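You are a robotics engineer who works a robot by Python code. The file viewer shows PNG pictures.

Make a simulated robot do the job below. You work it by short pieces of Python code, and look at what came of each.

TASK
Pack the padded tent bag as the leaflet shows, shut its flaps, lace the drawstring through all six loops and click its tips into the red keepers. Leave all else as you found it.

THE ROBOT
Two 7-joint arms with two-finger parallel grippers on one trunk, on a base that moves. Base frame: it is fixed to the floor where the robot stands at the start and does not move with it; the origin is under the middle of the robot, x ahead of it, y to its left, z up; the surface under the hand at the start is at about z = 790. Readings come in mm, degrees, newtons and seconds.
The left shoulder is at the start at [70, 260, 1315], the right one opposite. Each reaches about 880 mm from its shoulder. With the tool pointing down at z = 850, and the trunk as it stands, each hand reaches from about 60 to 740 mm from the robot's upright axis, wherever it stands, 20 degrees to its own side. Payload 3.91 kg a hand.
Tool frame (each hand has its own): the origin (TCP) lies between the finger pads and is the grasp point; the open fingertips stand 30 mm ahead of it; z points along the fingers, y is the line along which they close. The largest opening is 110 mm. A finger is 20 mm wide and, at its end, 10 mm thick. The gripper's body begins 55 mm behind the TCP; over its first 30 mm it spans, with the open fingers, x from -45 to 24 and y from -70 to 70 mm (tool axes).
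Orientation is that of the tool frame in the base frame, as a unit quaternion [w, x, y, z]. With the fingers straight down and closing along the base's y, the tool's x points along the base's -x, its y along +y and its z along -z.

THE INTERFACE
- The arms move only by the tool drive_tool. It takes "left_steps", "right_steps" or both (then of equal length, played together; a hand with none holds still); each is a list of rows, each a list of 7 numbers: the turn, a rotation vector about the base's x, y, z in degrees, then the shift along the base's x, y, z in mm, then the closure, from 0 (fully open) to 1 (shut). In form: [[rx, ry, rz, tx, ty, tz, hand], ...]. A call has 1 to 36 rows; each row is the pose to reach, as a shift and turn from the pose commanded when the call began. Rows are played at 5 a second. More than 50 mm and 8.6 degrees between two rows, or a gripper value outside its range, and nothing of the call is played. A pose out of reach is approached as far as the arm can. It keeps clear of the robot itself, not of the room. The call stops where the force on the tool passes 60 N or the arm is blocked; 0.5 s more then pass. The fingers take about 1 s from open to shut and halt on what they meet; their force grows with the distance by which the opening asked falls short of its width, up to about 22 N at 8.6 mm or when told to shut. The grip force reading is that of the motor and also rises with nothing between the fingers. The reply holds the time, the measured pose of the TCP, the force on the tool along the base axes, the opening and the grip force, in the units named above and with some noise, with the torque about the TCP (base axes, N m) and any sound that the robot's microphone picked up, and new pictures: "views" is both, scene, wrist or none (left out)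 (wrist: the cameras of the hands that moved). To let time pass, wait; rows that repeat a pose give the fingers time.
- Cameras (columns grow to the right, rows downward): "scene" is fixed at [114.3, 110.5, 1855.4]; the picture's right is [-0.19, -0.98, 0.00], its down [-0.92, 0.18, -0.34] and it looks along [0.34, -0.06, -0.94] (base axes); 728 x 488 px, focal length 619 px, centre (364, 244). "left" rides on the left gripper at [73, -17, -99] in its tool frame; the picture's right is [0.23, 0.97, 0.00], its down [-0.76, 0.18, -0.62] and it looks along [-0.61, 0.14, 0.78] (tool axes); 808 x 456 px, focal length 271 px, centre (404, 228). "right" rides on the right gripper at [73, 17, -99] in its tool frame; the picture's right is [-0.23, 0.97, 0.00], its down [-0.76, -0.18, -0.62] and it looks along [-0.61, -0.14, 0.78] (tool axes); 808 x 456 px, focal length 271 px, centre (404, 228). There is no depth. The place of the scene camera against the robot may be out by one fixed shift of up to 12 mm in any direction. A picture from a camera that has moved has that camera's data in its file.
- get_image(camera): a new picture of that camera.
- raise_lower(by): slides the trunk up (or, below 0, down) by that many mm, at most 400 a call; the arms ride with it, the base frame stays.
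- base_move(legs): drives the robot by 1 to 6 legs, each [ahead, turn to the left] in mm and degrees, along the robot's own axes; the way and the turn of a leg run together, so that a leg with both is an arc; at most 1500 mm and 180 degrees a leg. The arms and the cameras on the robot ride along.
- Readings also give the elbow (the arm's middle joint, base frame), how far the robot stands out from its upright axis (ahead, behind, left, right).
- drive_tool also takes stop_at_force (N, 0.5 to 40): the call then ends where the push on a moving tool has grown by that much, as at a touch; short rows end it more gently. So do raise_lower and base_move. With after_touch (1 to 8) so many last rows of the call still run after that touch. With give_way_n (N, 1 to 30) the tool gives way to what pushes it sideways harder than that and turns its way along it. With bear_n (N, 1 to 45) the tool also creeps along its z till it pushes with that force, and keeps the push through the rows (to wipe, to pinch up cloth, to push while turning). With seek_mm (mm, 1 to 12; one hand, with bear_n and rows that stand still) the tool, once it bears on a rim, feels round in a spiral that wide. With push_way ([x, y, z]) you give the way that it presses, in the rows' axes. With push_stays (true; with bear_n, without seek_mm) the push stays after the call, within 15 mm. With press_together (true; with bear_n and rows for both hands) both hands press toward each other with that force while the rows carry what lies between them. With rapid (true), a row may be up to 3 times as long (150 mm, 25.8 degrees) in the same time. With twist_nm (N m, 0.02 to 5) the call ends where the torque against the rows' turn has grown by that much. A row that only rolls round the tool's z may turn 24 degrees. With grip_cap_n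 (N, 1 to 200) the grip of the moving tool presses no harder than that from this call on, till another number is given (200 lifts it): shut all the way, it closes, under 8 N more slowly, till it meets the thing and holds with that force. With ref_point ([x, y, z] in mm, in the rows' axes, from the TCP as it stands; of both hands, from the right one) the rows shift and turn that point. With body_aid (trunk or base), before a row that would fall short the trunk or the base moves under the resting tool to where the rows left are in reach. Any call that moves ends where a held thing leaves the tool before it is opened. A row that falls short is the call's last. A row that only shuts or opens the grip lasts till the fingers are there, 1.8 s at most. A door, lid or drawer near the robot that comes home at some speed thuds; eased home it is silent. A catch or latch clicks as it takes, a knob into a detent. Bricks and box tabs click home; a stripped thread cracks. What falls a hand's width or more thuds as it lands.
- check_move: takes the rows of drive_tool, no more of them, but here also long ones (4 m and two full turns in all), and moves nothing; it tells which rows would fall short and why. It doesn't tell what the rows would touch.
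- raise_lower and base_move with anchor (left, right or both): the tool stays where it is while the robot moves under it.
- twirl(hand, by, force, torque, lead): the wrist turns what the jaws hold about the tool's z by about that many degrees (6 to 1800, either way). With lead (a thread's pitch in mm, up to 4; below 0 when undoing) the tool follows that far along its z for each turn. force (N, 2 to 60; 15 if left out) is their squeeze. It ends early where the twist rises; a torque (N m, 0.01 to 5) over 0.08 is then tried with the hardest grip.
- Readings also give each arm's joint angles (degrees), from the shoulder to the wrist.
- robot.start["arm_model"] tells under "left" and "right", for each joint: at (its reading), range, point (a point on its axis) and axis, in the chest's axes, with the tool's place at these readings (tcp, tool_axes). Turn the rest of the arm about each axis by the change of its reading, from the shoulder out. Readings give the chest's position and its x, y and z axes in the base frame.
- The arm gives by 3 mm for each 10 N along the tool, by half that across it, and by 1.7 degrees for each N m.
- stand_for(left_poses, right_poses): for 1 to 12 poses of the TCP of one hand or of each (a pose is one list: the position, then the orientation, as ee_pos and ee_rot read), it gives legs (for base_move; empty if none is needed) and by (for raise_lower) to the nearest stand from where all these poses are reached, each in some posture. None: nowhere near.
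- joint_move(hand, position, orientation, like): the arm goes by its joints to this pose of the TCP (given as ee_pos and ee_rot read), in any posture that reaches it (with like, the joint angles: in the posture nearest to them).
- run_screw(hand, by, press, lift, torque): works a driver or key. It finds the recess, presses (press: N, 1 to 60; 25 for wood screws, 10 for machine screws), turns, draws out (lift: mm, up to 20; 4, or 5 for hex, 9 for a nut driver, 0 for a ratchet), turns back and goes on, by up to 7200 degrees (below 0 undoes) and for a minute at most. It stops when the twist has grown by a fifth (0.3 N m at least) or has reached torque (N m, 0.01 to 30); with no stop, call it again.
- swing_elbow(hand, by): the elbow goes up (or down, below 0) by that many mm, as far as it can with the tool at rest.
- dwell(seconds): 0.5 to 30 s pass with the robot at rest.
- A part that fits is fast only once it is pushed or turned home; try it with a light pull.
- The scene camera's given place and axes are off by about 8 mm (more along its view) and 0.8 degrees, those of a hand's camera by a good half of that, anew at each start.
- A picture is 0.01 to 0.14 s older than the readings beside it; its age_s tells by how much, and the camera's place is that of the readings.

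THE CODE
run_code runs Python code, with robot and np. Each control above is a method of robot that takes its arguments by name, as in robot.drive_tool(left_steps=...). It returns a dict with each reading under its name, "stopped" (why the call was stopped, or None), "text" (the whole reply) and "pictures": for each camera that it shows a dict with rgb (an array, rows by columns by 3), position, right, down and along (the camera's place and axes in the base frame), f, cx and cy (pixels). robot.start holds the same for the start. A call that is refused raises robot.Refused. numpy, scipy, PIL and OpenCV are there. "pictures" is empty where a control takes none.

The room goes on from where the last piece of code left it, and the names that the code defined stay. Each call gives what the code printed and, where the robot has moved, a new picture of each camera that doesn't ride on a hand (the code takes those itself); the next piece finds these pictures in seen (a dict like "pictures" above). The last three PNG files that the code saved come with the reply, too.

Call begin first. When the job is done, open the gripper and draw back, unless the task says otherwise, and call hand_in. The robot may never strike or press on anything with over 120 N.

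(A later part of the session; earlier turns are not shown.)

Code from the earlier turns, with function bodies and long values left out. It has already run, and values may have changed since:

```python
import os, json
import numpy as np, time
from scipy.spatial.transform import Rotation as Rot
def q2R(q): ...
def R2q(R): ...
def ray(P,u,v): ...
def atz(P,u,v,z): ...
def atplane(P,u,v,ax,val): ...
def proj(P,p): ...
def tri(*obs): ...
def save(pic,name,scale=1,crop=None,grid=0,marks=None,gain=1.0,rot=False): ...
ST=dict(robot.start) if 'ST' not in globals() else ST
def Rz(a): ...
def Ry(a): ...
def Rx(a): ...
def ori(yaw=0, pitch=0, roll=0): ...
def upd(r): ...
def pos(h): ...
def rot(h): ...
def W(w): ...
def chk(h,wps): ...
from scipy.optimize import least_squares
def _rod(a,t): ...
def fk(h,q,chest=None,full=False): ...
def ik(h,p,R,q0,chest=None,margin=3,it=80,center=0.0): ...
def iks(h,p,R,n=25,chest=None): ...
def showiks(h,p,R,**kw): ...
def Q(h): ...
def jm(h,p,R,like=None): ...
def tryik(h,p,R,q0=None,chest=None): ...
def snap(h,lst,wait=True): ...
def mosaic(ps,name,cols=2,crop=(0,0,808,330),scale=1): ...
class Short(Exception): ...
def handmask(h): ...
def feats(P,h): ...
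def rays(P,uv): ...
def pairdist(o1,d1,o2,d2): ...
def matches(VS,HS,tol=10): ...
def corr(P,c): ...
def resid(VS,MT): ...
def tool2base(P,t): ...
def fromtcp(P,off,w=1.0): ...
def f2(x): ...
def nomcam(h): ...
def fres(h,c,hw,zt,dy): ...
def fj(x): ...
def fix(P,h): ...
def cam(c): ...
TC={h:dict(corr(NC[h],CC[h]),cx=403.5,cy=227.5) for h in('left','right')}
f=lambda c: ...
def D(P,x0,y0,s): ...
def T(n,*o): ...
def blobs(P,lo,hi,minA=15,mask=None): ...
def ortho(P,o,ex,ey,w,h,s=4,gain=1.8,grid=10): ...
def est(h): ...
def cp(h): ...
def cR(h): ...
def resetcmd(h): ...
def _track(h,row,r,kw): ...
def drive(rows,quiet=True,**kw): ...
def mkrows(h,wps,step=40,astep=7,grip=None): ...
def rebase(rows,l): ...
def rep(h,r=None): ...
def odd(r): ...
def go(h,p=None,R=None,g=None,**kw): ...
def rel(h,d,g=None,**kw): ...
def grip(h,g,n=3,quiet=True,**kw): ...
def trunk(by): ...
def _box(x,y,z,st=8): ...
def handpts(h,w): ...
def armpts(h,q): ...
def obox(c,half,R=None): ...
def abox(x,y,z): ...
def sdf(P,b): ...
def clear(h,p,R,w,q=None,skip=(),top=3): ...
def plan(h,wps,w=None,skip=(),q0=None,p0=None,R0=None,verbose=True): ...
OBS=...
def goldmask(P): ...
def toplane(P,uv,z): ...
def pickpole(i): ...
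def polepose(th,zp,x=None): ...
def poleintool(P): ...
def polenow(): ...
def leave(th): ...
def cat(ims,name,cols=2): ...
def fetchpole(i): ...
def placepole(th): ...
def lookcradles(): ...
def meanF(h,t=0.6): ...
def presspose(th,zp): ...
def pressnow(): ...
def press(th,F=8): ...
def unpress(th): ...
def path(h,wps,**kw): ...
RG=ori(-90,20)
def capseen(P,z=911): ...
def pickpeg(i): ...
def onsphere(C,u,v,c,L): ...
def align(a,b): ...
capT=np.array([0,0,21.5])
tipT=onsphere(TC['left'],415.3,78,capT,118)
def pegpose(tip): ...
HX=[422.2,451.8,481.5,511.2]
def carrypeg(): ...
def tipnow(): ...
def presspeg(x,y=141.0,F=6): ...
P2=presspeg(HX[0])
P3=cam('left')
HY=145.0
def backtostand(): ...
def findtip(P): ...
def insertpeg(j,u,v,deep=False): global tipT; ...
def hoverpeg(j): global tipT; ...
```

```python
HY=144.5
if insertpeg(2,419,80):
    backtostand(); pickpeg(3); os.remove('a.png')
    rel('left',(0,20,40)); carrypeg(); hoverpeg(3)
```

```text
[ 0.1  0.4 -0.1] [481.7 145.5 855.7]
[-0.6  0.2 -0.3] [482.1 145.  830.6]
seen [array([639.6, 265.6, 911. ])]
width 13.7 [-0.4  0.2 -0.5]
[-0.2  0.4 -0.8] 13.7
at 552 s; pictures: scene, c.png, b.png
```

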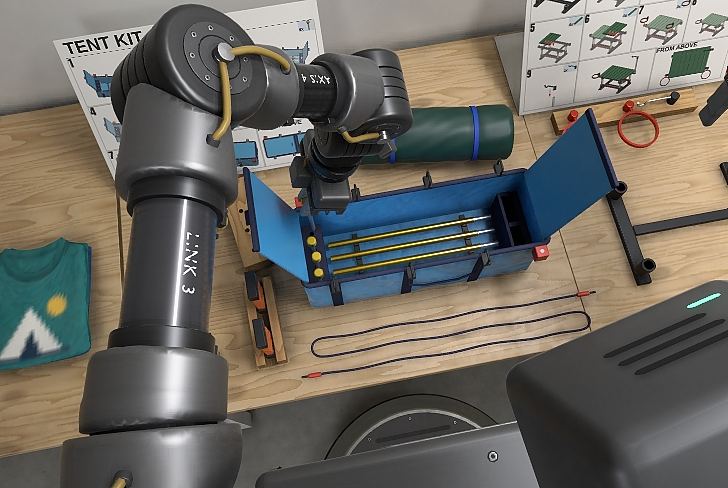

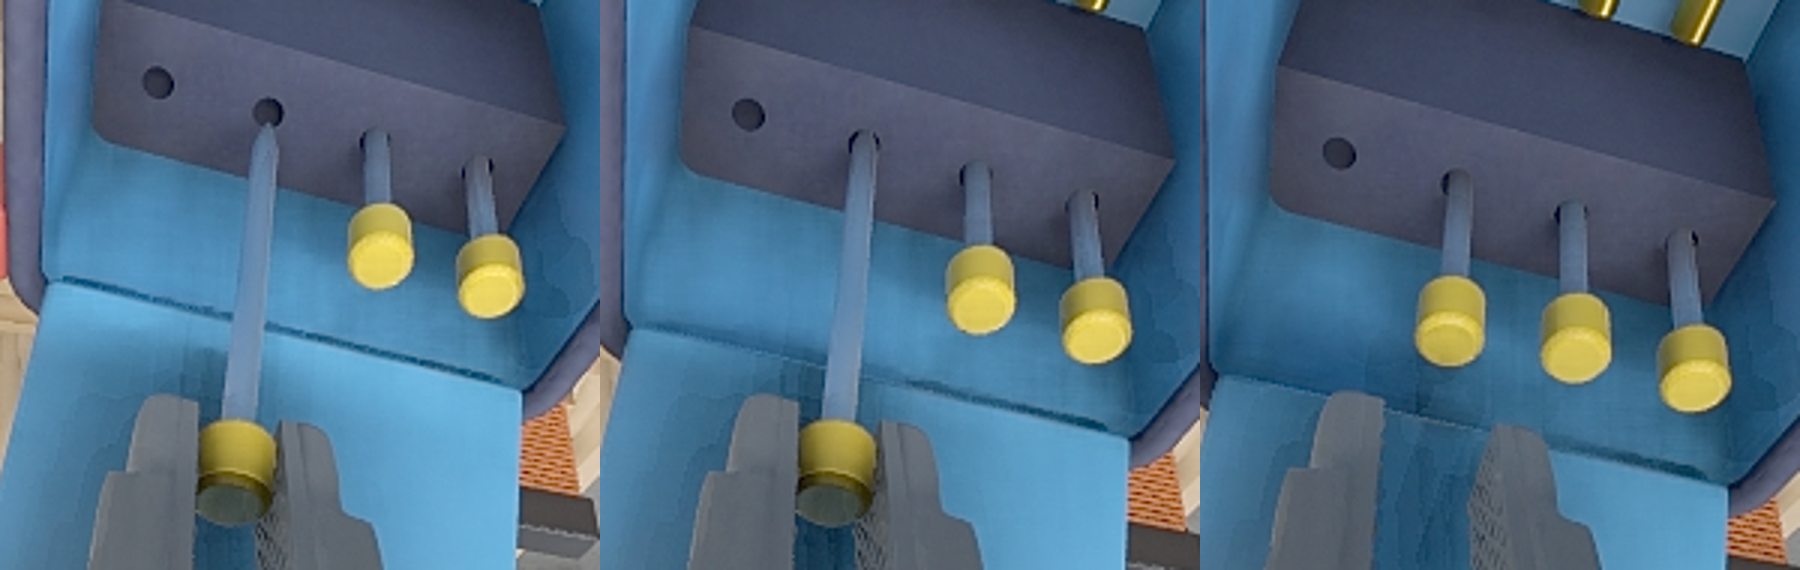

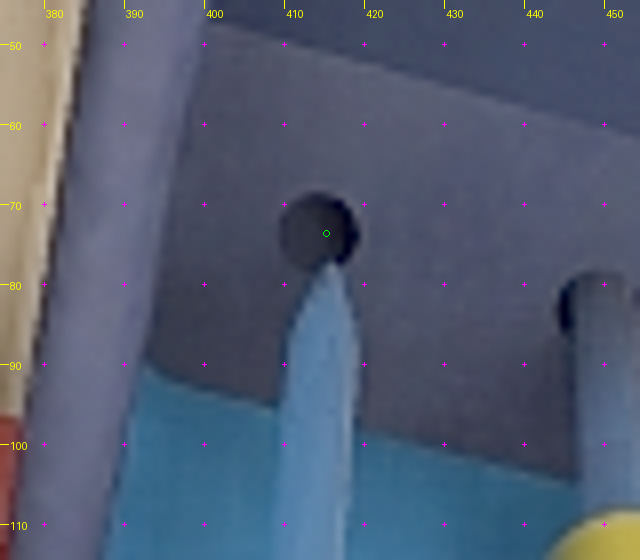

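```python
HX[3]=511.8
if insertpeg(3,415.8,77):
    for j in (3,2,1): presspeg(HX[j])
    go('left',(467,0,1060),ori(130,10),g=W(70)); go('left',(467,-60,1060),ori(-150,10)); 
    wps=[((467,-150,1020),ori(-90,10)),((467,-205,1000),ori(-90,15))]
    plan('left',wps,w=70)
    path('left',wps); KA=cam('left')
    go('left',(467,-150,950),ori(-90,15),g=W(50)); KB=cam('left')
    cat([save(KA,None,4,(290,20,600,230),grid=10,gain=2.4),save(KB,None,4,(290,70,600,280),grid=10,gain=2.4)],'a.png',1)
```

```text
[ 0.1  0.8 -0.7] [512.4 143.8 855.8]
[-0.3  1.1  0.1] [512.5 144.5 830.4]
left pos [510.4 133.7 950.1] z [-0.    0.24 -0.97] F [0.1, 0.7, -0.3] w 0.0 q [  82    1 -128   76  -65   -2 -102]
   > stopped in row 23 (left hand): the force on the tool changed by as much as was asked; the commanded pose now lies on the row's line, as far along as the tool got
touch [509.1 141.1 921.8]
left pos [508.6 134.7 951. ] z [-0.    0.24 -0.97] F [-0.5, 0.3, -0.1] w 0.0 q [  81    2 -124   76  -68   -4 -103]
   > stopped in row 6 (left hand): the force on the tool changed by as much as was asked; the commanded pose now lies on the row's line, as far along as the tool got
pressed [508.4 142.1 921.9] [0.  0.2 0.2]
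left pos [481.8 132.8 950.8] z [-0.    0.24 -0.97] F [0.6, -0.4, 0.5] w 0.0 q [  81    3 -123   83  -69   -7  -98]
   > stopped in row 22 (left hand): the force on the tool changed by as much as was asked; the commanded pose now lies on the row's line, as far along as the tool got
touch [481.3 140.4 922.4]
left pos [481.8 132.5 950.8] z [-0.    0.24 -0.97] F [-0.3, 0.3, 0.8] w 0.0 q [  81    3 -123   82  -69   -7  -98]
   > stopped in row 7 (left hand): the force on the tool changed by as much as was asked; the commanded pose now lies on the row's line, as far along as the tool got
pressed [481.3 140.1 922.3] [ 0.   0.3 -0.5]
left pos [451.9 134.2 950.5] z [ 0.    0.24 -0.97] F [-1.4, 0.6, 0.2] w 0.0 q [  80    4 -123   89  -71  -10  -92]
   > stopped in row 21 (left hand): the force on the tool changed by as much as was asked; the commanded pose now lies on the row's line, as far along as the tool got
touch [451.8 141.9 922.2]
left pos [451.8 133.9 950.4] z [ 0.    0.24 -0.97] F [-0.2, -0.3, 0.6] w 0.0 q [  80    4 -123   90  -71  -10  -92]
   > stopped in row 7 (left hand): the force on the tool changed by as much as was asked; the commanded pose now lies on the row's line, as far along as the tool got
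pressed [451.7 141.6 922.1] [-0.2  0.2  0.6]
[ 467. -150. 1020.] ikerr 0.0 [ 75 -17 -98  60 -70  -9  76] [(42.7, 'finger', 'F3'), (42.8, 'finger', 'N3'), (58.4, 'finger', 'wallN')]
[ 467. -205. 1000.] ikerr 17.4 [ 60 -20 -74  48 -72 -30  54] [(6.3, 'finger', 'flapR'), (21.8, 'body', 'flapR'), (25.0, 'body', 'tabR')]
Traceback (most recent call last):
  File "code63", line 8, in <module>
    path('left',wps); KA=cam('left')
    ~~~~^^^^^^^^^^^^
  File "code52", line 11, in path
    return _path2(h,grp,**kw)
Short: left hand would fall short: row 2 (row 2: joint 2 at its end (1 is at the shoulder); short by 6.0 mm and 1.0 degrees; the last pose is in reach with the trunk moved by -50.0 mm; with body_aid the robot looks for a place from which the rows are in reach)
at 598 s; pictures: scene, c.png
```

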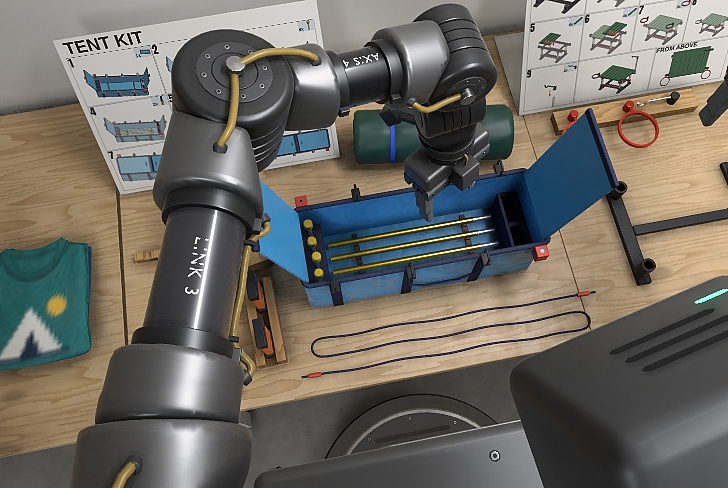

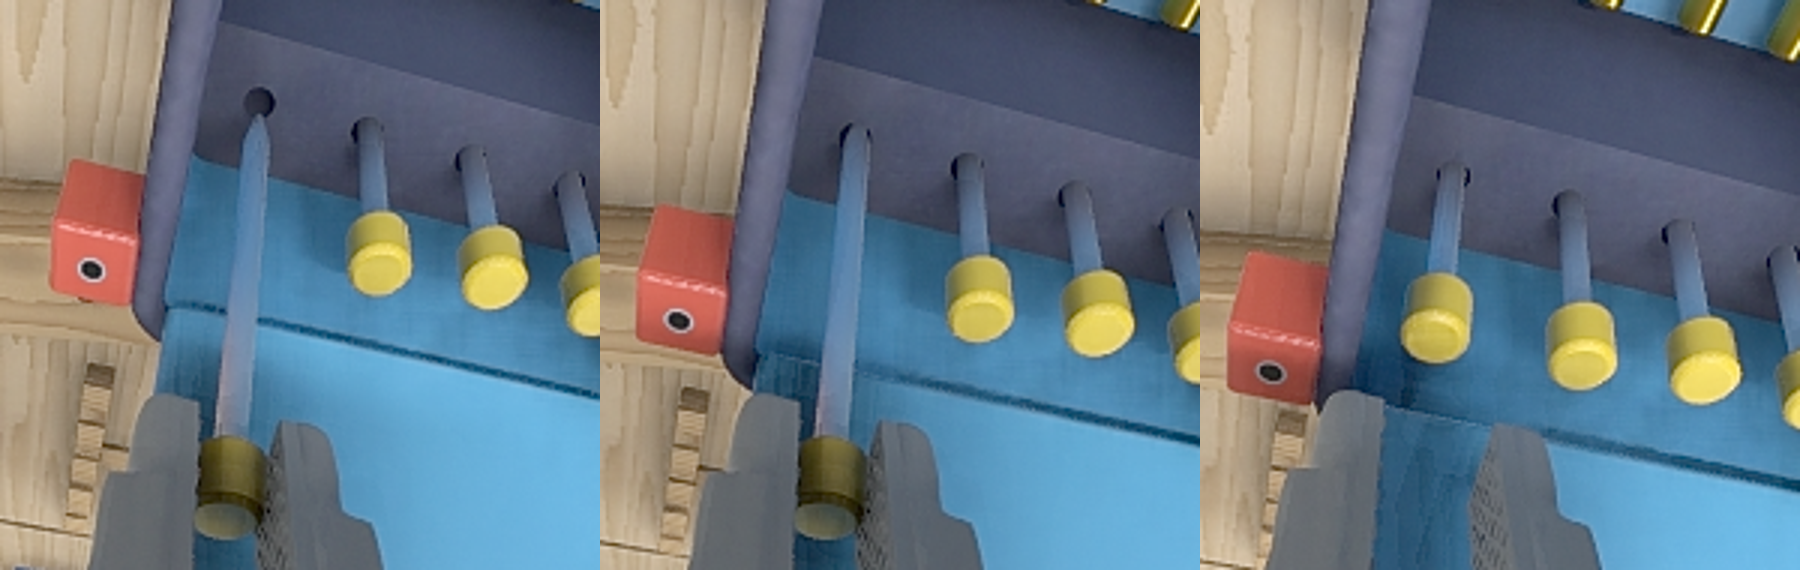

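```python
ch0=list(ST['chest position'])
for tilt in (20,30):
  for cz in (1280,1330,1370):
    ST['chest position']=[0,0,cz]; R=ori(-90,tilt); z=R.apply([0,0,1]); print(tilt,cz)
    plan('left',[(np.array([x,-200,zz])-22*z,R) for x,zz in((438,985),(438,940),(497,985),(497,940))],w=50,p0=(467,-100,1000),R0=R,skip=[k for k in OBS if not k.startswith(('flap','tab'))])
ST['chest position']=ch0
```

```text
20 1280
[ 438. -192. 1006.] ikerr 0.0 [ 85 -15 -87  78 -73  -6  91] [(18.3, 'finger', 'flapR'), (41.6, 'body', 'flapR'), (41.8, 'body', 'tabR')]
[ 438. -192.  961.] ikerr 0.0 [ 80 -15 -91  75 -69  -9  87] [(5.0, 'finger', 'flapR'), (28.4, 'body', 'flapR'), (54.8, 'body', 'tabR')]
[ 497. -192. 1006.] ikerr 0.0 [ 87 -17 -89  62 -70   0  79] [(9.5, 'finger', 'flapR'), (32.8, 'body', 'flapR'), (49.7, 'body', 'tabR')]
[ 497. -192.  961.] ikerr 0.0 [ 82 -17 -93  60 -66  -1  76] [(5.0, 'finger', 'flapR'), (28.4, 'body', 'flapR'), (54.8, 'body', 'tabR')]
20 1330
[ 438. -192. 1006.] ikerr 0.0 [ 79 -15 -90  75 -69 -10  86] [(18.3, 'finger', 'flapR'), (41.6, 'body', 'flapR'), (41.8, 'body', 'tabR')]
[ 438. -192.  961.] ikerr 0.0 [ 75 -15 -94  71 -65 -12  82] [(5.0, 'finger', 'flapR'), (28.4, 'body', 'flapR'), (54.8, 'body', 'tabR')]
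[ 497. -192. 1006.] ikerr 0.0 [ 81 -17 -92  59 -67  -2  75] [(9.5, 'finger', 'flapR'), (32.8, 'body', 'flapR'), (49.7, 'body', 'tabR')]
[ 497. -192.  961.] ikerr 0.0 [ 77 -18 -96  55 -63  -3  71] [(5.0, 'finger', 'flapR'), (28.4, 'body', 'flapR'), (54.8, 'body', 'tabR')]
20 1370
[ 438. -192. 1006.] ikerr 0.0 [ 75 -15 -93  71 -66 -12  82] [(18.3, 'finger', 'flapR'), (41.6, 'body', 'flapR'), (41.8, 'body', 'tabR')]
[ 438. -192.  961.] ikerr 0.0 [ 71 -16 -96  67 -61 -13  77] [(5.0, 'finger', 'flapR'), (28.4, 'body', 'flapR'), (54.8, 'body', 'tabR')]
[ 497. -192. 1006.] ikerr 0.0 [ 77 -18 -94  56 -64  -4  71] [(9.5, 'finger', 'flapR'), (32.8, 'body', 'flapR'), (49.7, 'body', 'tabR')]
[ 497. -192.  961.] ikerr 0.0 [ 73 -19 -98  50 -59  -3  67] [(5.0, 'finger', 'flapR'), (28.4, 'body', 'flapR'), (54.8, 'body', 'tabR')]
30 1280
[ 438. -189. 1004.] ikerr 0.1 [ 80  -8 -85  86 -66 -11  88] [(18.4, 'finger', 'flapR'), (52.0, 'arm', 'flapL'), (56.9, 'body', 'flapR')]
[ 438. -189.  959.] ikerr 0.0 [ 75  -8 -88  83 -61 -14  83] [(5.2, 'finger', 'flapR'), (24.1, 'arm', 'flapL'), (43.6, 'body', 'flapR')]
[ 497. -189. 1004.] ikerr 0.0 [ 82  -9 -85  72 -63  -4  78] [(9.6, 'finger', 'flapR'), (37.5, 'arm', 'flapL'), (48.0, 'body', 'flapR')]
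[ 497. -189.  959.] ikerr 0.0 [ 77  -9 -88  70 -59  -6  74] [(5.2, 'finger', 'flapR'), (40.7, 'arm', 'flapL'), (43.6, 'body', 'flapR')]
30 1330
[ 438. -189. 1004.] ikerr 0.0 [ 74  -8 -87  83 -62 -14  82] [(18.4, 'finger', 'flapR'), (56.9, 'body', 'flapR'), (57.3, 'body', 'tabR')]
[ 438. -189.  959.] ikerr 0.0 [ 70  -8 -91  79 -57 -15  77] [(5.2, 'finger', 'flapR'), (40.3, 'arm', 'flapL'), (43.6, 'body', 'flapR')]
[ 497. -189. 1004.] ikerr 0.0 [ 77  -9 -88  69 -60  -6  73] [(9.6, 'finger', 'flapR'), (48.0, 'body', 'flapR'), (54.0, 'arm', 'flapL')]
[ 497. -189.  959.] ikerr 0.0 [ 73 -10 -91  65 -55  -7  68] [(5.2, 'finger', 'flapR'), (43.6, 'body', 'flapR'), (60.0, 'arm', 'flapL')]
30 1370
[ 438. -189. 1004.] ikerr 0.0 [ 70  -8 -90  79 -58 -16  77] [(18.4, 'finger', 'flapR'), (56.9, 'body', 'flapR'), (57.3, 'body', 'tabR')]
[ 438. -189.  959.] ikerr 0.0 [ 66  -8 -93  75 -53 -16  72] [(5.2, 'finger', 'flapR'), (43.6, 'body', 'flapR'), (55.7, 'arm', 'flapL')]
[ 497. -189. 1004.] ikerr 0.0 [ 73 -10 -90  65 -56  -7  68] [(9.6, 'finger', 'flapR'), (48.0, 'body', 'flapR'), (64.2, 'body', 'tabR')]
[ 497. -189.  959.] ikerr 0.0 [ 69 -11 -93  60 -52  -6  64] [(5.2, 'finger', 'flapR'), (43.6, 'body', 'flapR'), (71.7, 'body', 'tabR')]
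at 598 s; pictures: none, as the robot has not moved
```

```python
RW=ori(-90,28); ZW=RW.apply([0,0,1])
path('left',[((467,-130,1030),ori(-90,20)),((467,-205,1030),RW)]); KA=cam('left'); print(Q('left'),ST['chest position'])
go('left',(467,-160,940),RW,g=W(50)); KB=cam('left')
cat([ortho(K_,(0,0,861),(1,0,0),(0,1,0),(395,540),(-230,-170),s=9,gain=2.8) for K_ in(KA,KB)],'a.png',1)
cat([save(KA,None,4,(290,20,600,230),grid=10,gain=2.4),save(KB,None,4,(290,40,600,250),grid=10,gain=2.4)],'b.png',1)
```

```text
[ 70.2 -13.1 -92.9  65.1 -55.2 -10.6  70.6] [-0.3, -0.1, 1420.9]
at 603 s; pictures: scene, a.png, b.png
```

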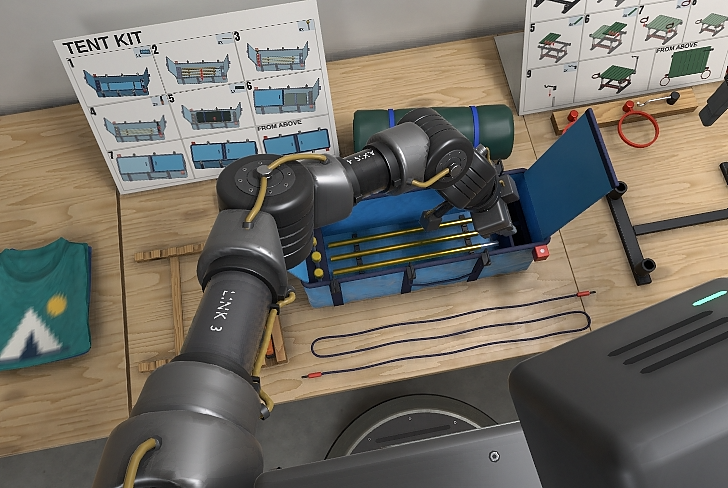

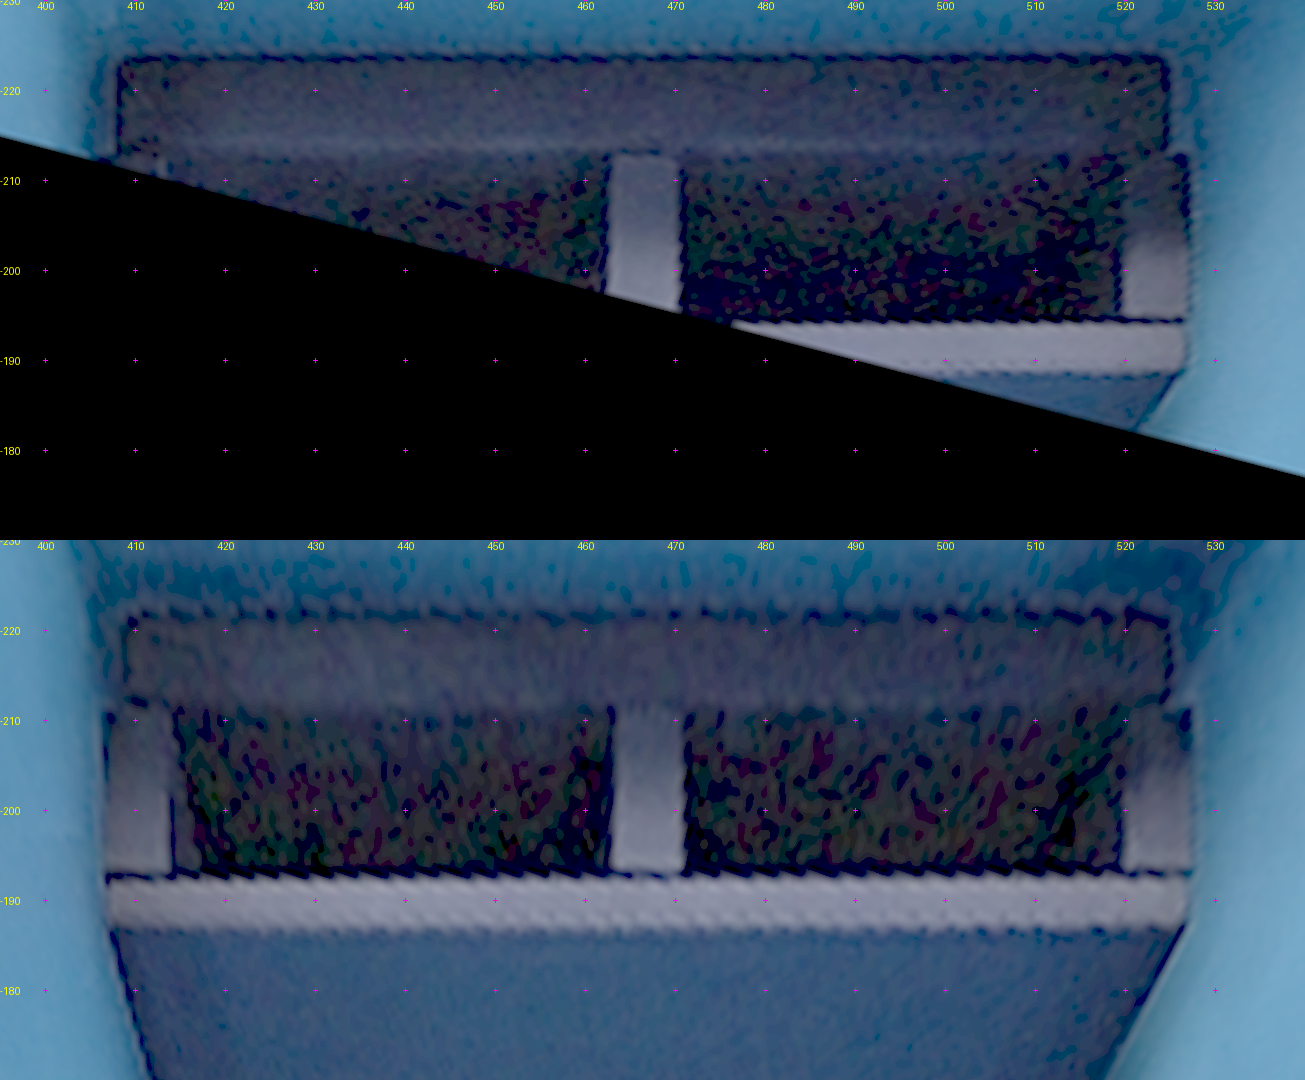

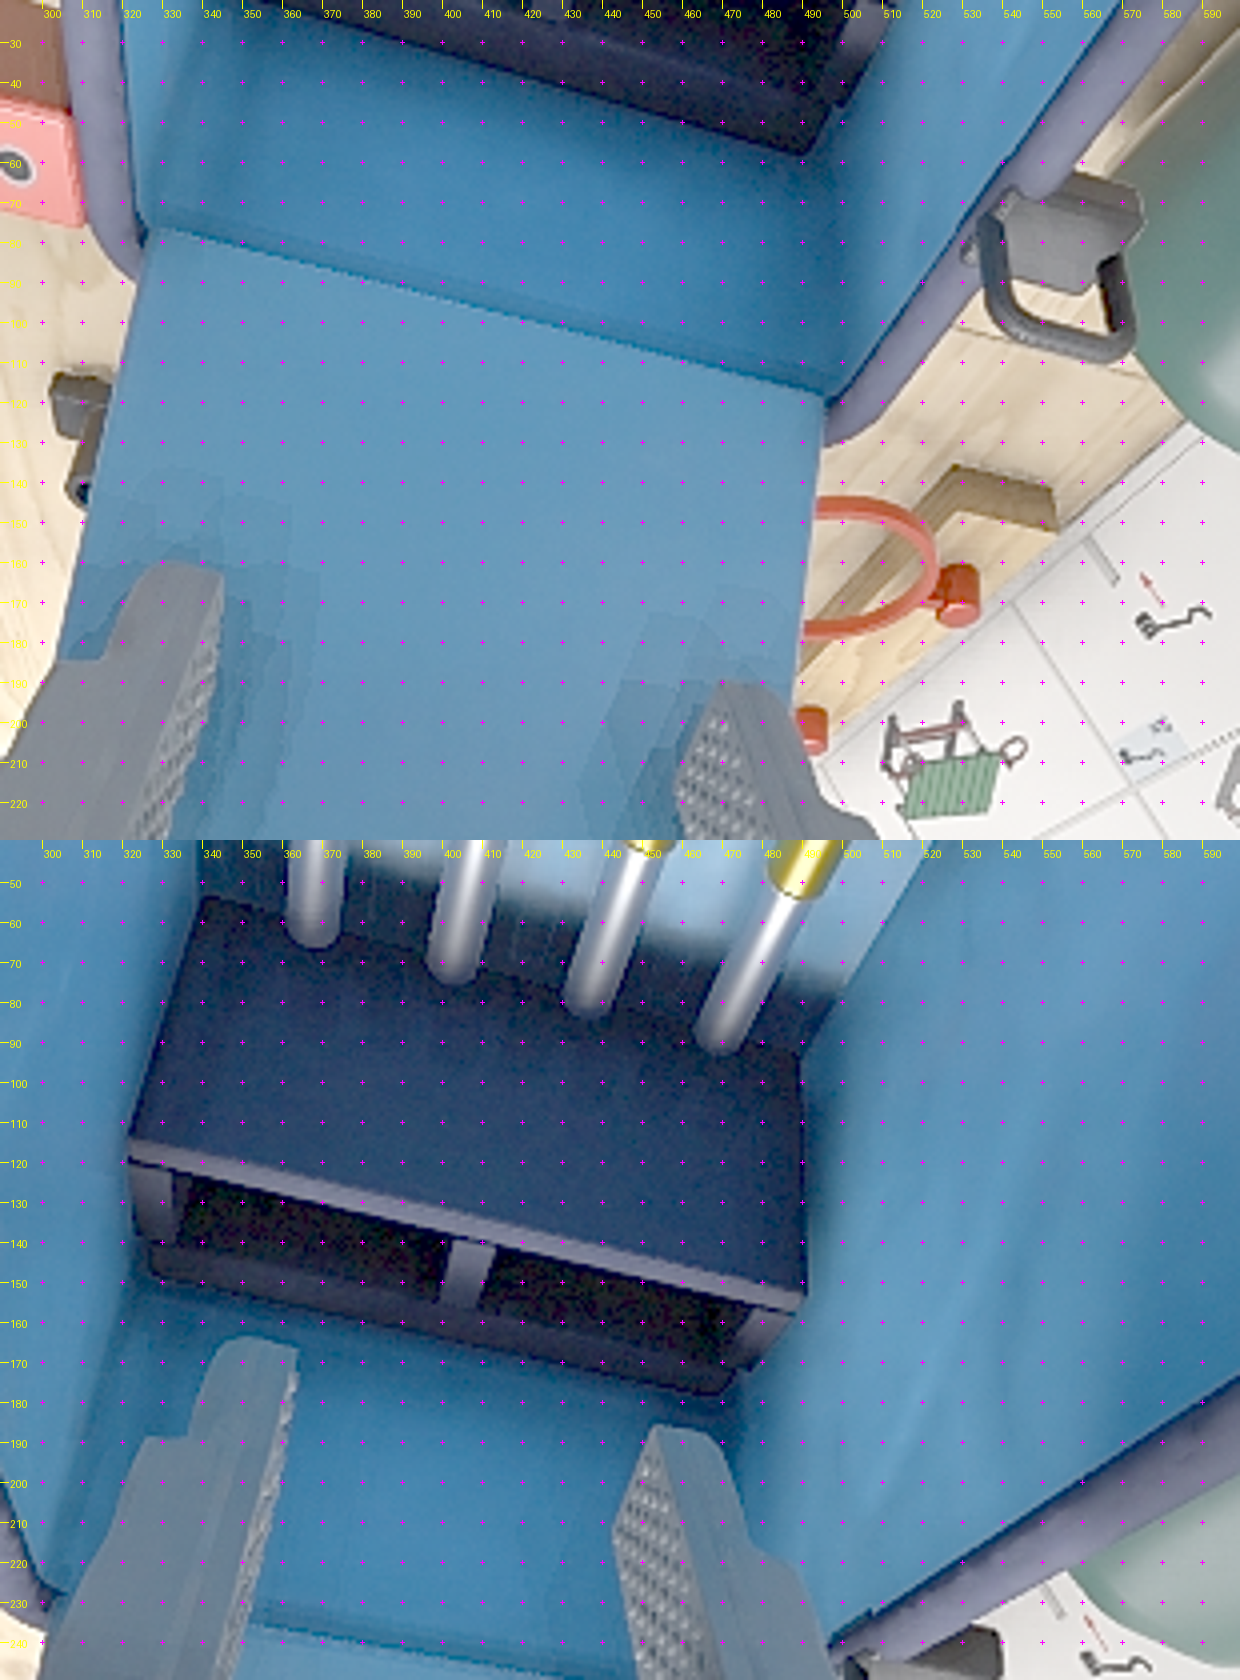

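```python
WIN=[(350.2,248.7),(429.8,250.6)]
RWp=ori(-88.3,28)
def tostand2():
    path('left',[((467,-130,1030),RW),((460,-40,1180),ori(-90,15)),((430,330,1180),ori(-90,15))],step=35)
def pickwinder(i):
    c=np.array([*WIN[i],895.]); p=c-22*RWp.apply([0,0,1])
    go('left',p+[0,10,70],RWp,g=W(60))
    go('left',p+[0,0,22],RWp,step=12,hold=1); P=cam('left')
    r=go('left',p,RWp,step=3,stop_at_force=3); P2=cam('left')
    w=grip('left',1,n=4); print('width',w,meanF('left')); P3=cam('left')
    mk=[c+(sx*22.7,sy*7,6.5) for sx in(-1,1) for sy in(-1,1)]
    cat([save(Q_,None,3,(310,60,520,260),gain=1.6,marks=mk) for Q_ in(P,P2,P3)],'a.png',3)
    r=rel('left',(0,0,40),step=3,stop_at_force=5); print(meanF('left'),ST['left_width'])
    if not r['stopped']: rel('left',(0,0,40),step=15)
    P=cam('left'); save(P,'b.png',5,(330,50,530,230),grid=10,gain=1.6); return P
plan('left',[((467,-130,1030),RW),((460,-40,1180),ori(-90,15)),((430,330,1180),ori(-90,15)),((350,270,985),RWp),((350,259,914),RWp)],w=60,skip=['winders'])
tostand2(); PW=pickwinder(0)
```

```text
[ 467. -130. 1030.] ikerr 0.0 [ 70  -1 -93  80 -56 -13  73] [(18.9, 'finger', 'wallN'), (19.2, 'finger', 'F3'), (20.1, 'finger', 'wallF')]
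[ 460.  -40. 1180.] ikerr 0.0 [ 88   5 -85  99 -80  -2  94] [(65.7, 'finger', 'N3'), (83.6, 'finger', 'F3'), (87.3, 'finger', 'wallN')]
[ 430.  330. 1180.] ikerr 0.0 [ 88  62 -84 122 -81   9  61] [(40.6, 'finger', 'flapL'), (70.4, 'finger', 'tabL'), (124.6, 'body', 'flapL')]
[350. 270. 985.] ikerr 0.0 [ 55  62 -92 119 -45 -11  45] [(56.4, 'body', 'flapL'), (69.7, 'body', 'tabL'), (75.1, 'finger', 'tabL')]
[350. 259. 914.] ikerr 0.0 [ 48  57 -94 109 -37 -12  37] [(68.3, 'body', 'flapL'), (79.8, 'finger', 'flapL'), (80.3, 'body', 'tabL')]
width 45.0 [ 0.3 -0.1  1.1]
[ 1.  -0.2 -0.7] 45.0
at 620 s; pictures: scene, a.png, b.png
```

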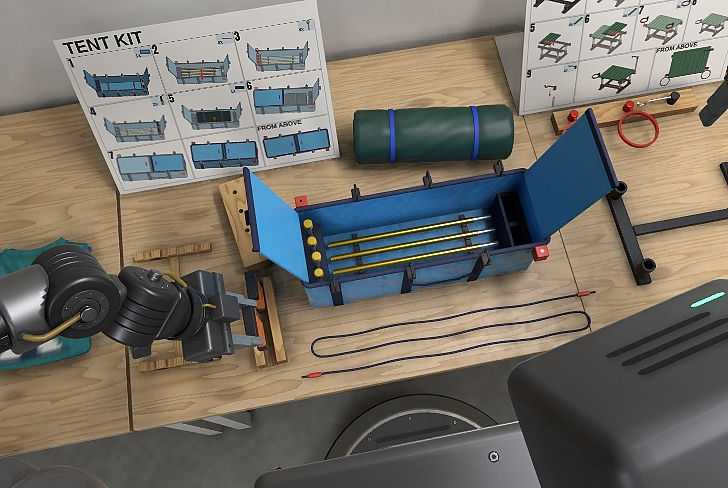

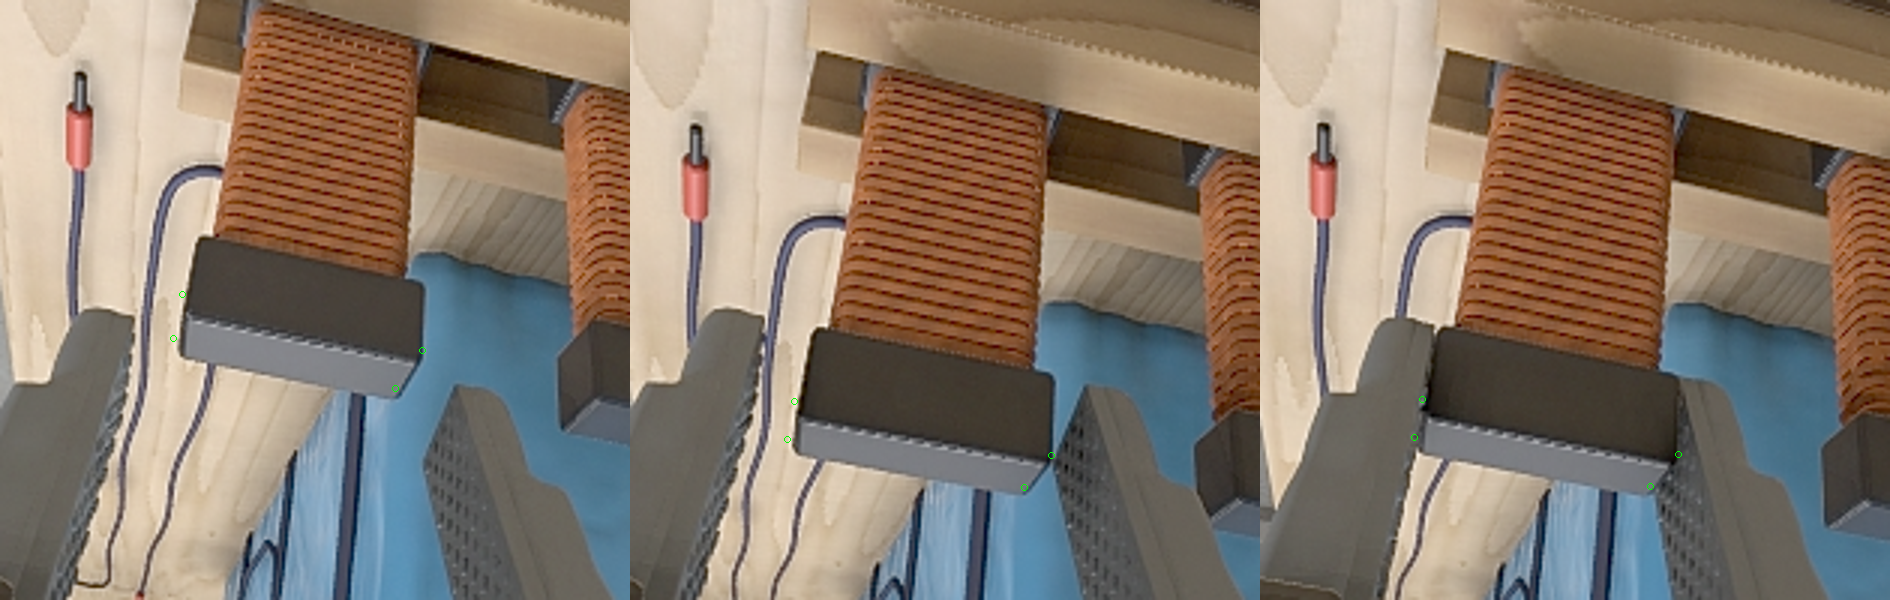

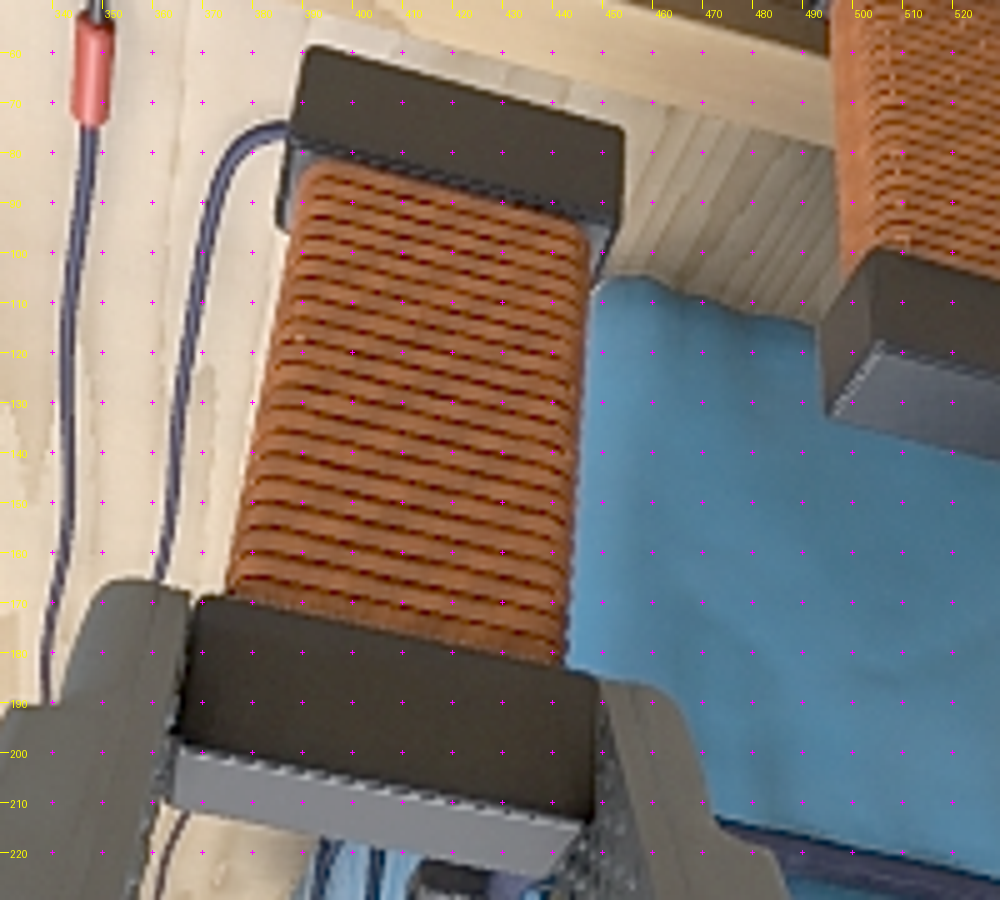

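```python
def winderfit(px,L=None):
    # px: bottom-left, bottom-right, top-left, top-right (front face), top-back-right
    def mod(x):
        R=Rot.from_euler('yzx',[x[3],x[4],x[5]],degrees=True); Lw=x[6] if L is None else L
        c=np.array([(8,-23,Lw),(8,23,Lw),(8,-23,0),(8,23,0),(-8,23,0)])
        return R.apply(c)+x[:3],R,Lw
    def f(x):
        X,R,Lw=mod(x); return np.r_[np.concatenate([proj(TC['left'],p)-np.array(u) for p,u in zip(X,px)]),x[1]/0.5,x[4]/0.3,x[5]/0.7,(x[6]-112)/3]
    s=least_squares(f,[0,0,15,28,0,0,112]); X,R,Lw=mod(s.x); print(np.round(s.x,1),np.round(s.fun,1))
    return s.x[:3]+R.apply([0,0,Lw]),R
botT,RwT=winderfit([(390.5,58),(454.5,75),(364,197.5),(447.5,214),(440,226)]); print(botT)
```

```text
[-6.500e+00  6.000e-01  1.820e+01  2.720e+01 -0.000e+00 -1.000e-01
  1.116e+02] [ 0.1 -0.1 -0.2  0.1 -1.  -0.2  0.8  0.  -1.1 -0.1  1.2 -0.1 -0.2 -0.1]
[ 44.42682021   0.8208634  117.44829707]
at 620 s; pictures: none, as the robot has not moved
```

```python
def winpose(b):
    R=ori(-90)*RwT.inv(); return np.array(b,float)-R.apply(botT),R
def botnow(): return np.round(est('left')+rot('left').apply(botT),1)
PX=[438.5,495.5]; PY=-201.7
def carrywinder(j):
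    wps=[((400,320,1100),RW),((440,320,1265),RW),((460,-40,1265),RW),winpose((PX[j],-150,1000)),winpose((PX[j],-190,900))]
    plan('left',wps,w=46,skip=['winders'])
    path('left',wps,step=30)
    go('left',*winpose((PX[j],PY,870)),step=5,stop_at_force=2)
    P=cam('left'); print(botnow())
    save(P,'a.png',7,(350,20,500,130),grid=10,gain=2.3,marks=[(PX[j]+sx*24.5,PY+sy*9.2,861) for sx in(-1,1) for sy in(-1,1)]); return P
P=carrywinder(1)
```

```text
[ 400.  320. 1100.] ikerr 0.0 [  83   69 -101  120  -55    7   50] [(53.6, 'body', 'flapL'), (64.0, 'body', 'tabL'), (67.5, 'finger', 'flapL')]
[ 440.  320. 1265.] ikerr 0.0 [104  66 -92 118 -73  26  60] [(79.1, 'finger', 'tabL'), (84.2, 'finger', 'flapL'), (125.4, 'body', 'flapL')]
[ 460.  -40. 1265.] ikerr 0.0 [100  14 -89 108 -62   7  99] [(126.2, 'finger', 'flapL'), (155.8, 'finger', 'tabL'), (203.4, 'body', 'flapL')]
[ 495. -136. 1125.] ikerr 0.0 [ 87  -3 -99  83 -54   1  85] [(103.5, 'finger', 'tabR'), (105.3, 'finger', 'flapR'), (144.4, 'finger', 'F3')]
[ 495. -176. 1025.] ikerr 0.0 [  77  -11 -106   66  -46    1   76] [(37.6, 'finger', 'flapR'), (39.5, 'finger', 'F3'), (61.5, 'finger', 'wallF')]
[ 495.4 -201.6  871.1]
at 630 s; pictures: scene, a.png
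```

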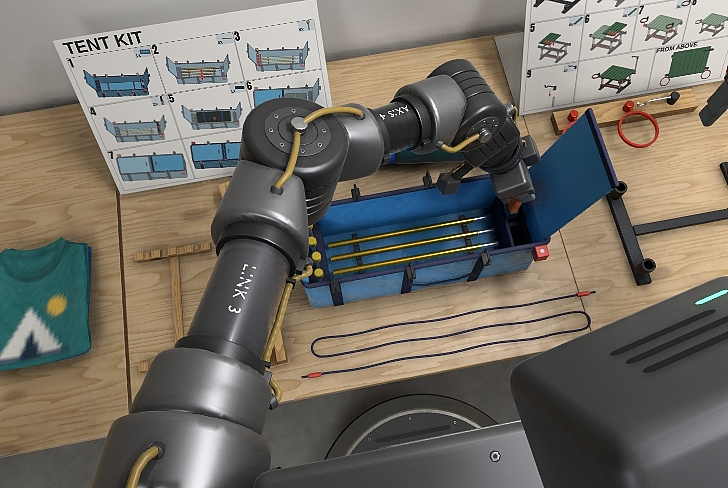

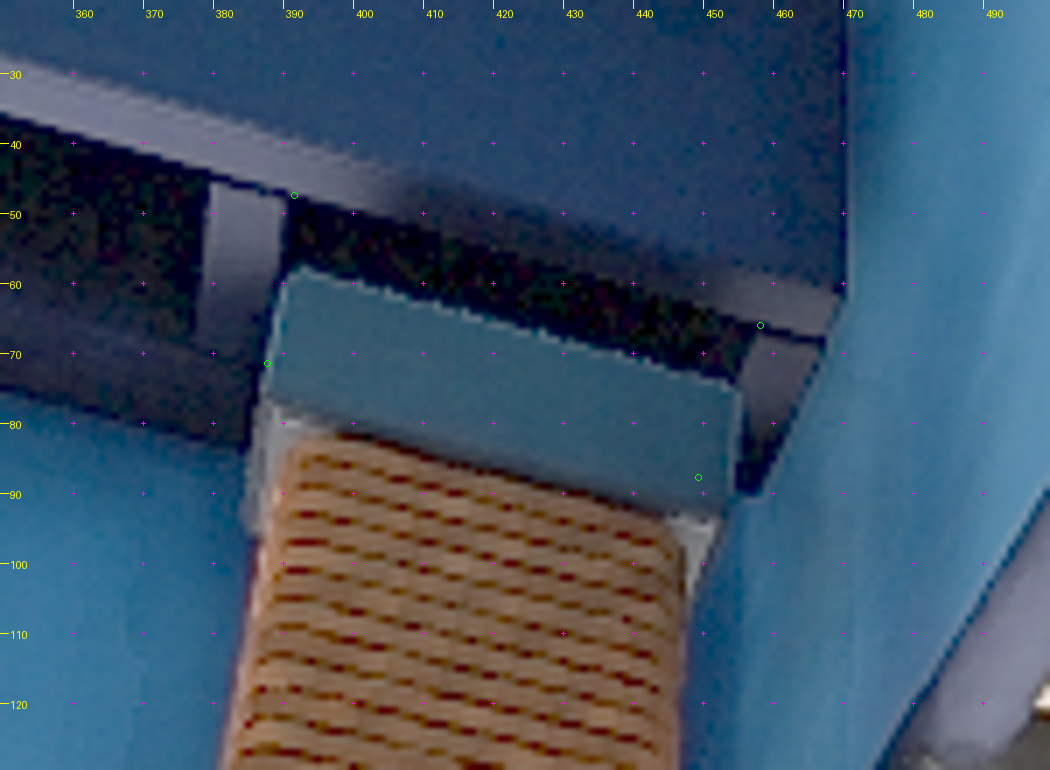

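```python
rel('left',(-0.5,0,0))
r=rel('left',(0,0,-27),step=0.8,stop_at_force=2); print(meanF('left'),botnow())
P=cam('left'); save(P,'a.png',4,(320,30,530,240),grid=10,gain=2.3)
```

```text
left pos [ 493.8 -187.6  979.5] z [-0.   -0.46 -0.89] F [0.6, -0.4, 0.7] w 45.0 q [  72  -15 -109   56  -43    2   71]
   > stopped in row 22 (left hand): the force on the tool changed by as much as was asked; the commanded pose now lies on the row's line, as far along as the tool got
[-0.3 -0.2 -0.3] [ 494.9 -202.4  854.8]
at 635 s; pictures: scene, a.png
```

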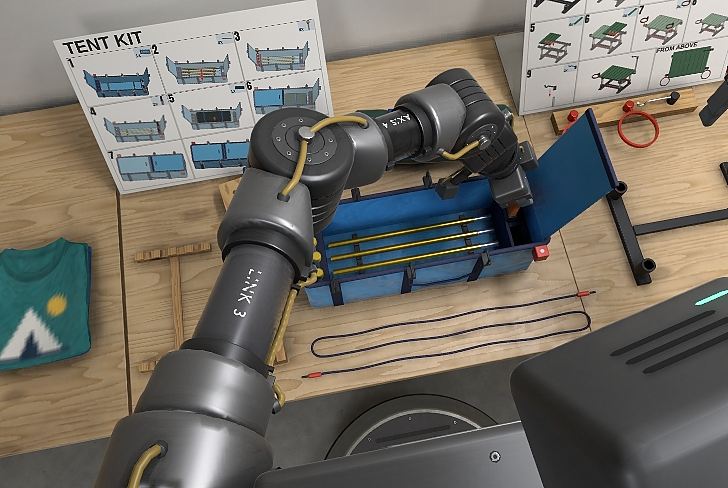

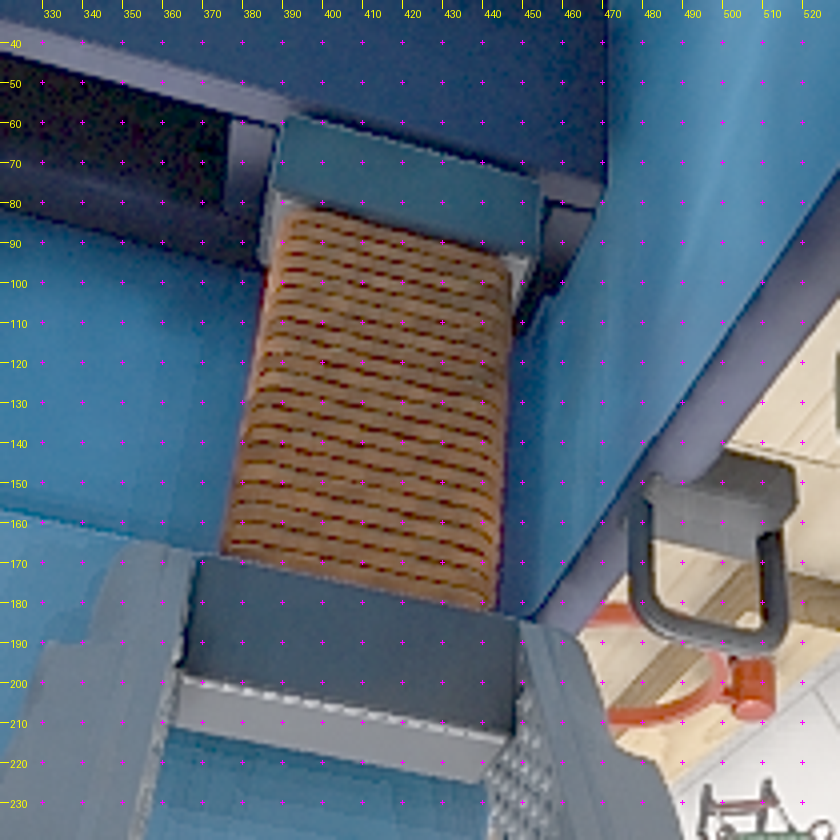

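```python
rel('left',(0,0,3),step=2); rel('left',(0,-4.0,0),step=2,stop_at_force=2)
P=cam('left')
r=rel('left',(0,0,-20),step=0.8,stop_at_force=2); print(meanF('left'),botnow())
P2=cam('left'); cat([save(Q_,None,4,(320,30,530,240),grid=10,gain=2.3) for Q_ in(P,P2)],'a.png')
print(clear('left',cp('left'),cR('left'),46))
```

```text
left pos [ 493.8 -192.1  972.7] z [-0.   -0.46 -0.89] F [0.6, -2.2, -2.0] w 45.0 q [  71  -16 -109   54  -42    2   70]
   > stopped in row 13 (left hand): the force on the tool changed by as much as was asked; the commanded pose now lies on the row's line, as far along as the tool got
[ 0.6 -2.2 -0.7] [ 494.4 -206.6  848.4]
[(5.9, 'finger', 'F3'), (7.3, 'finger', 'flapR'), (9.9, 'finger', 'wallF')]
at 640 s; pictures: scene, a.png
```

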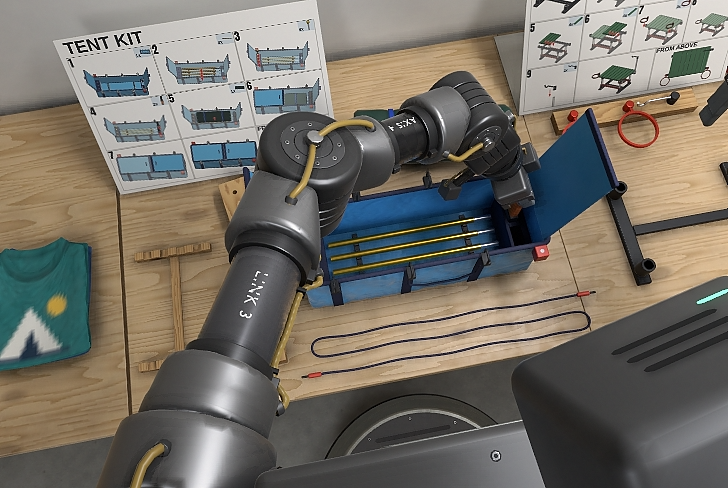

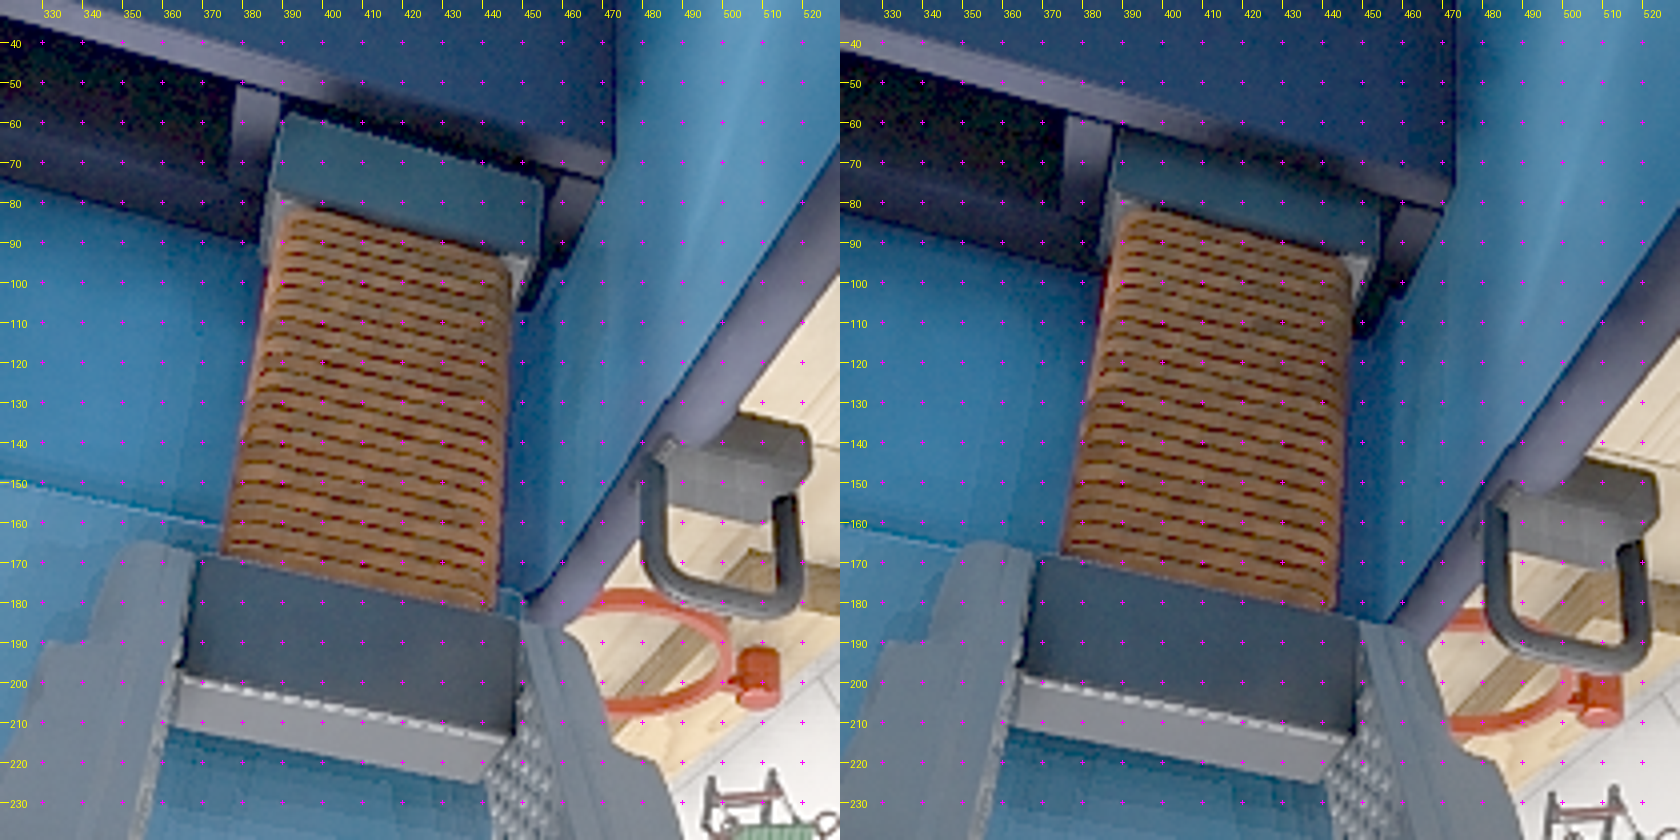

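```python
rel('left',(0,-0.7,0)); print(meanF('left'),ST['left_moment'])
r=rel('left',(0,0,-12),step=0.8,stop_at_force=4); print(meanF('left'),ST['left_moment'],botnow())
P2=cam('left'); save(P2,'a.png',4,(320,30,530,240),grid=10,gain=2.3)
print(clear('left',cp('left'),cR('left'),52))
```

```text
[-0.7 -1.9 -0.5] [-0.23, -0.03, -0.02]
[ 0.  -1.  -0.2] [-0.16, -0.01, -0.01] [ 495.5 -206.8  838.2]
[(-1.5, 'finger', 'wallF'), (1.7, 'finger', 'F3'), (3.5, 'finger', 'flapR')]
at 645 s; pictures: scene, a.png
```

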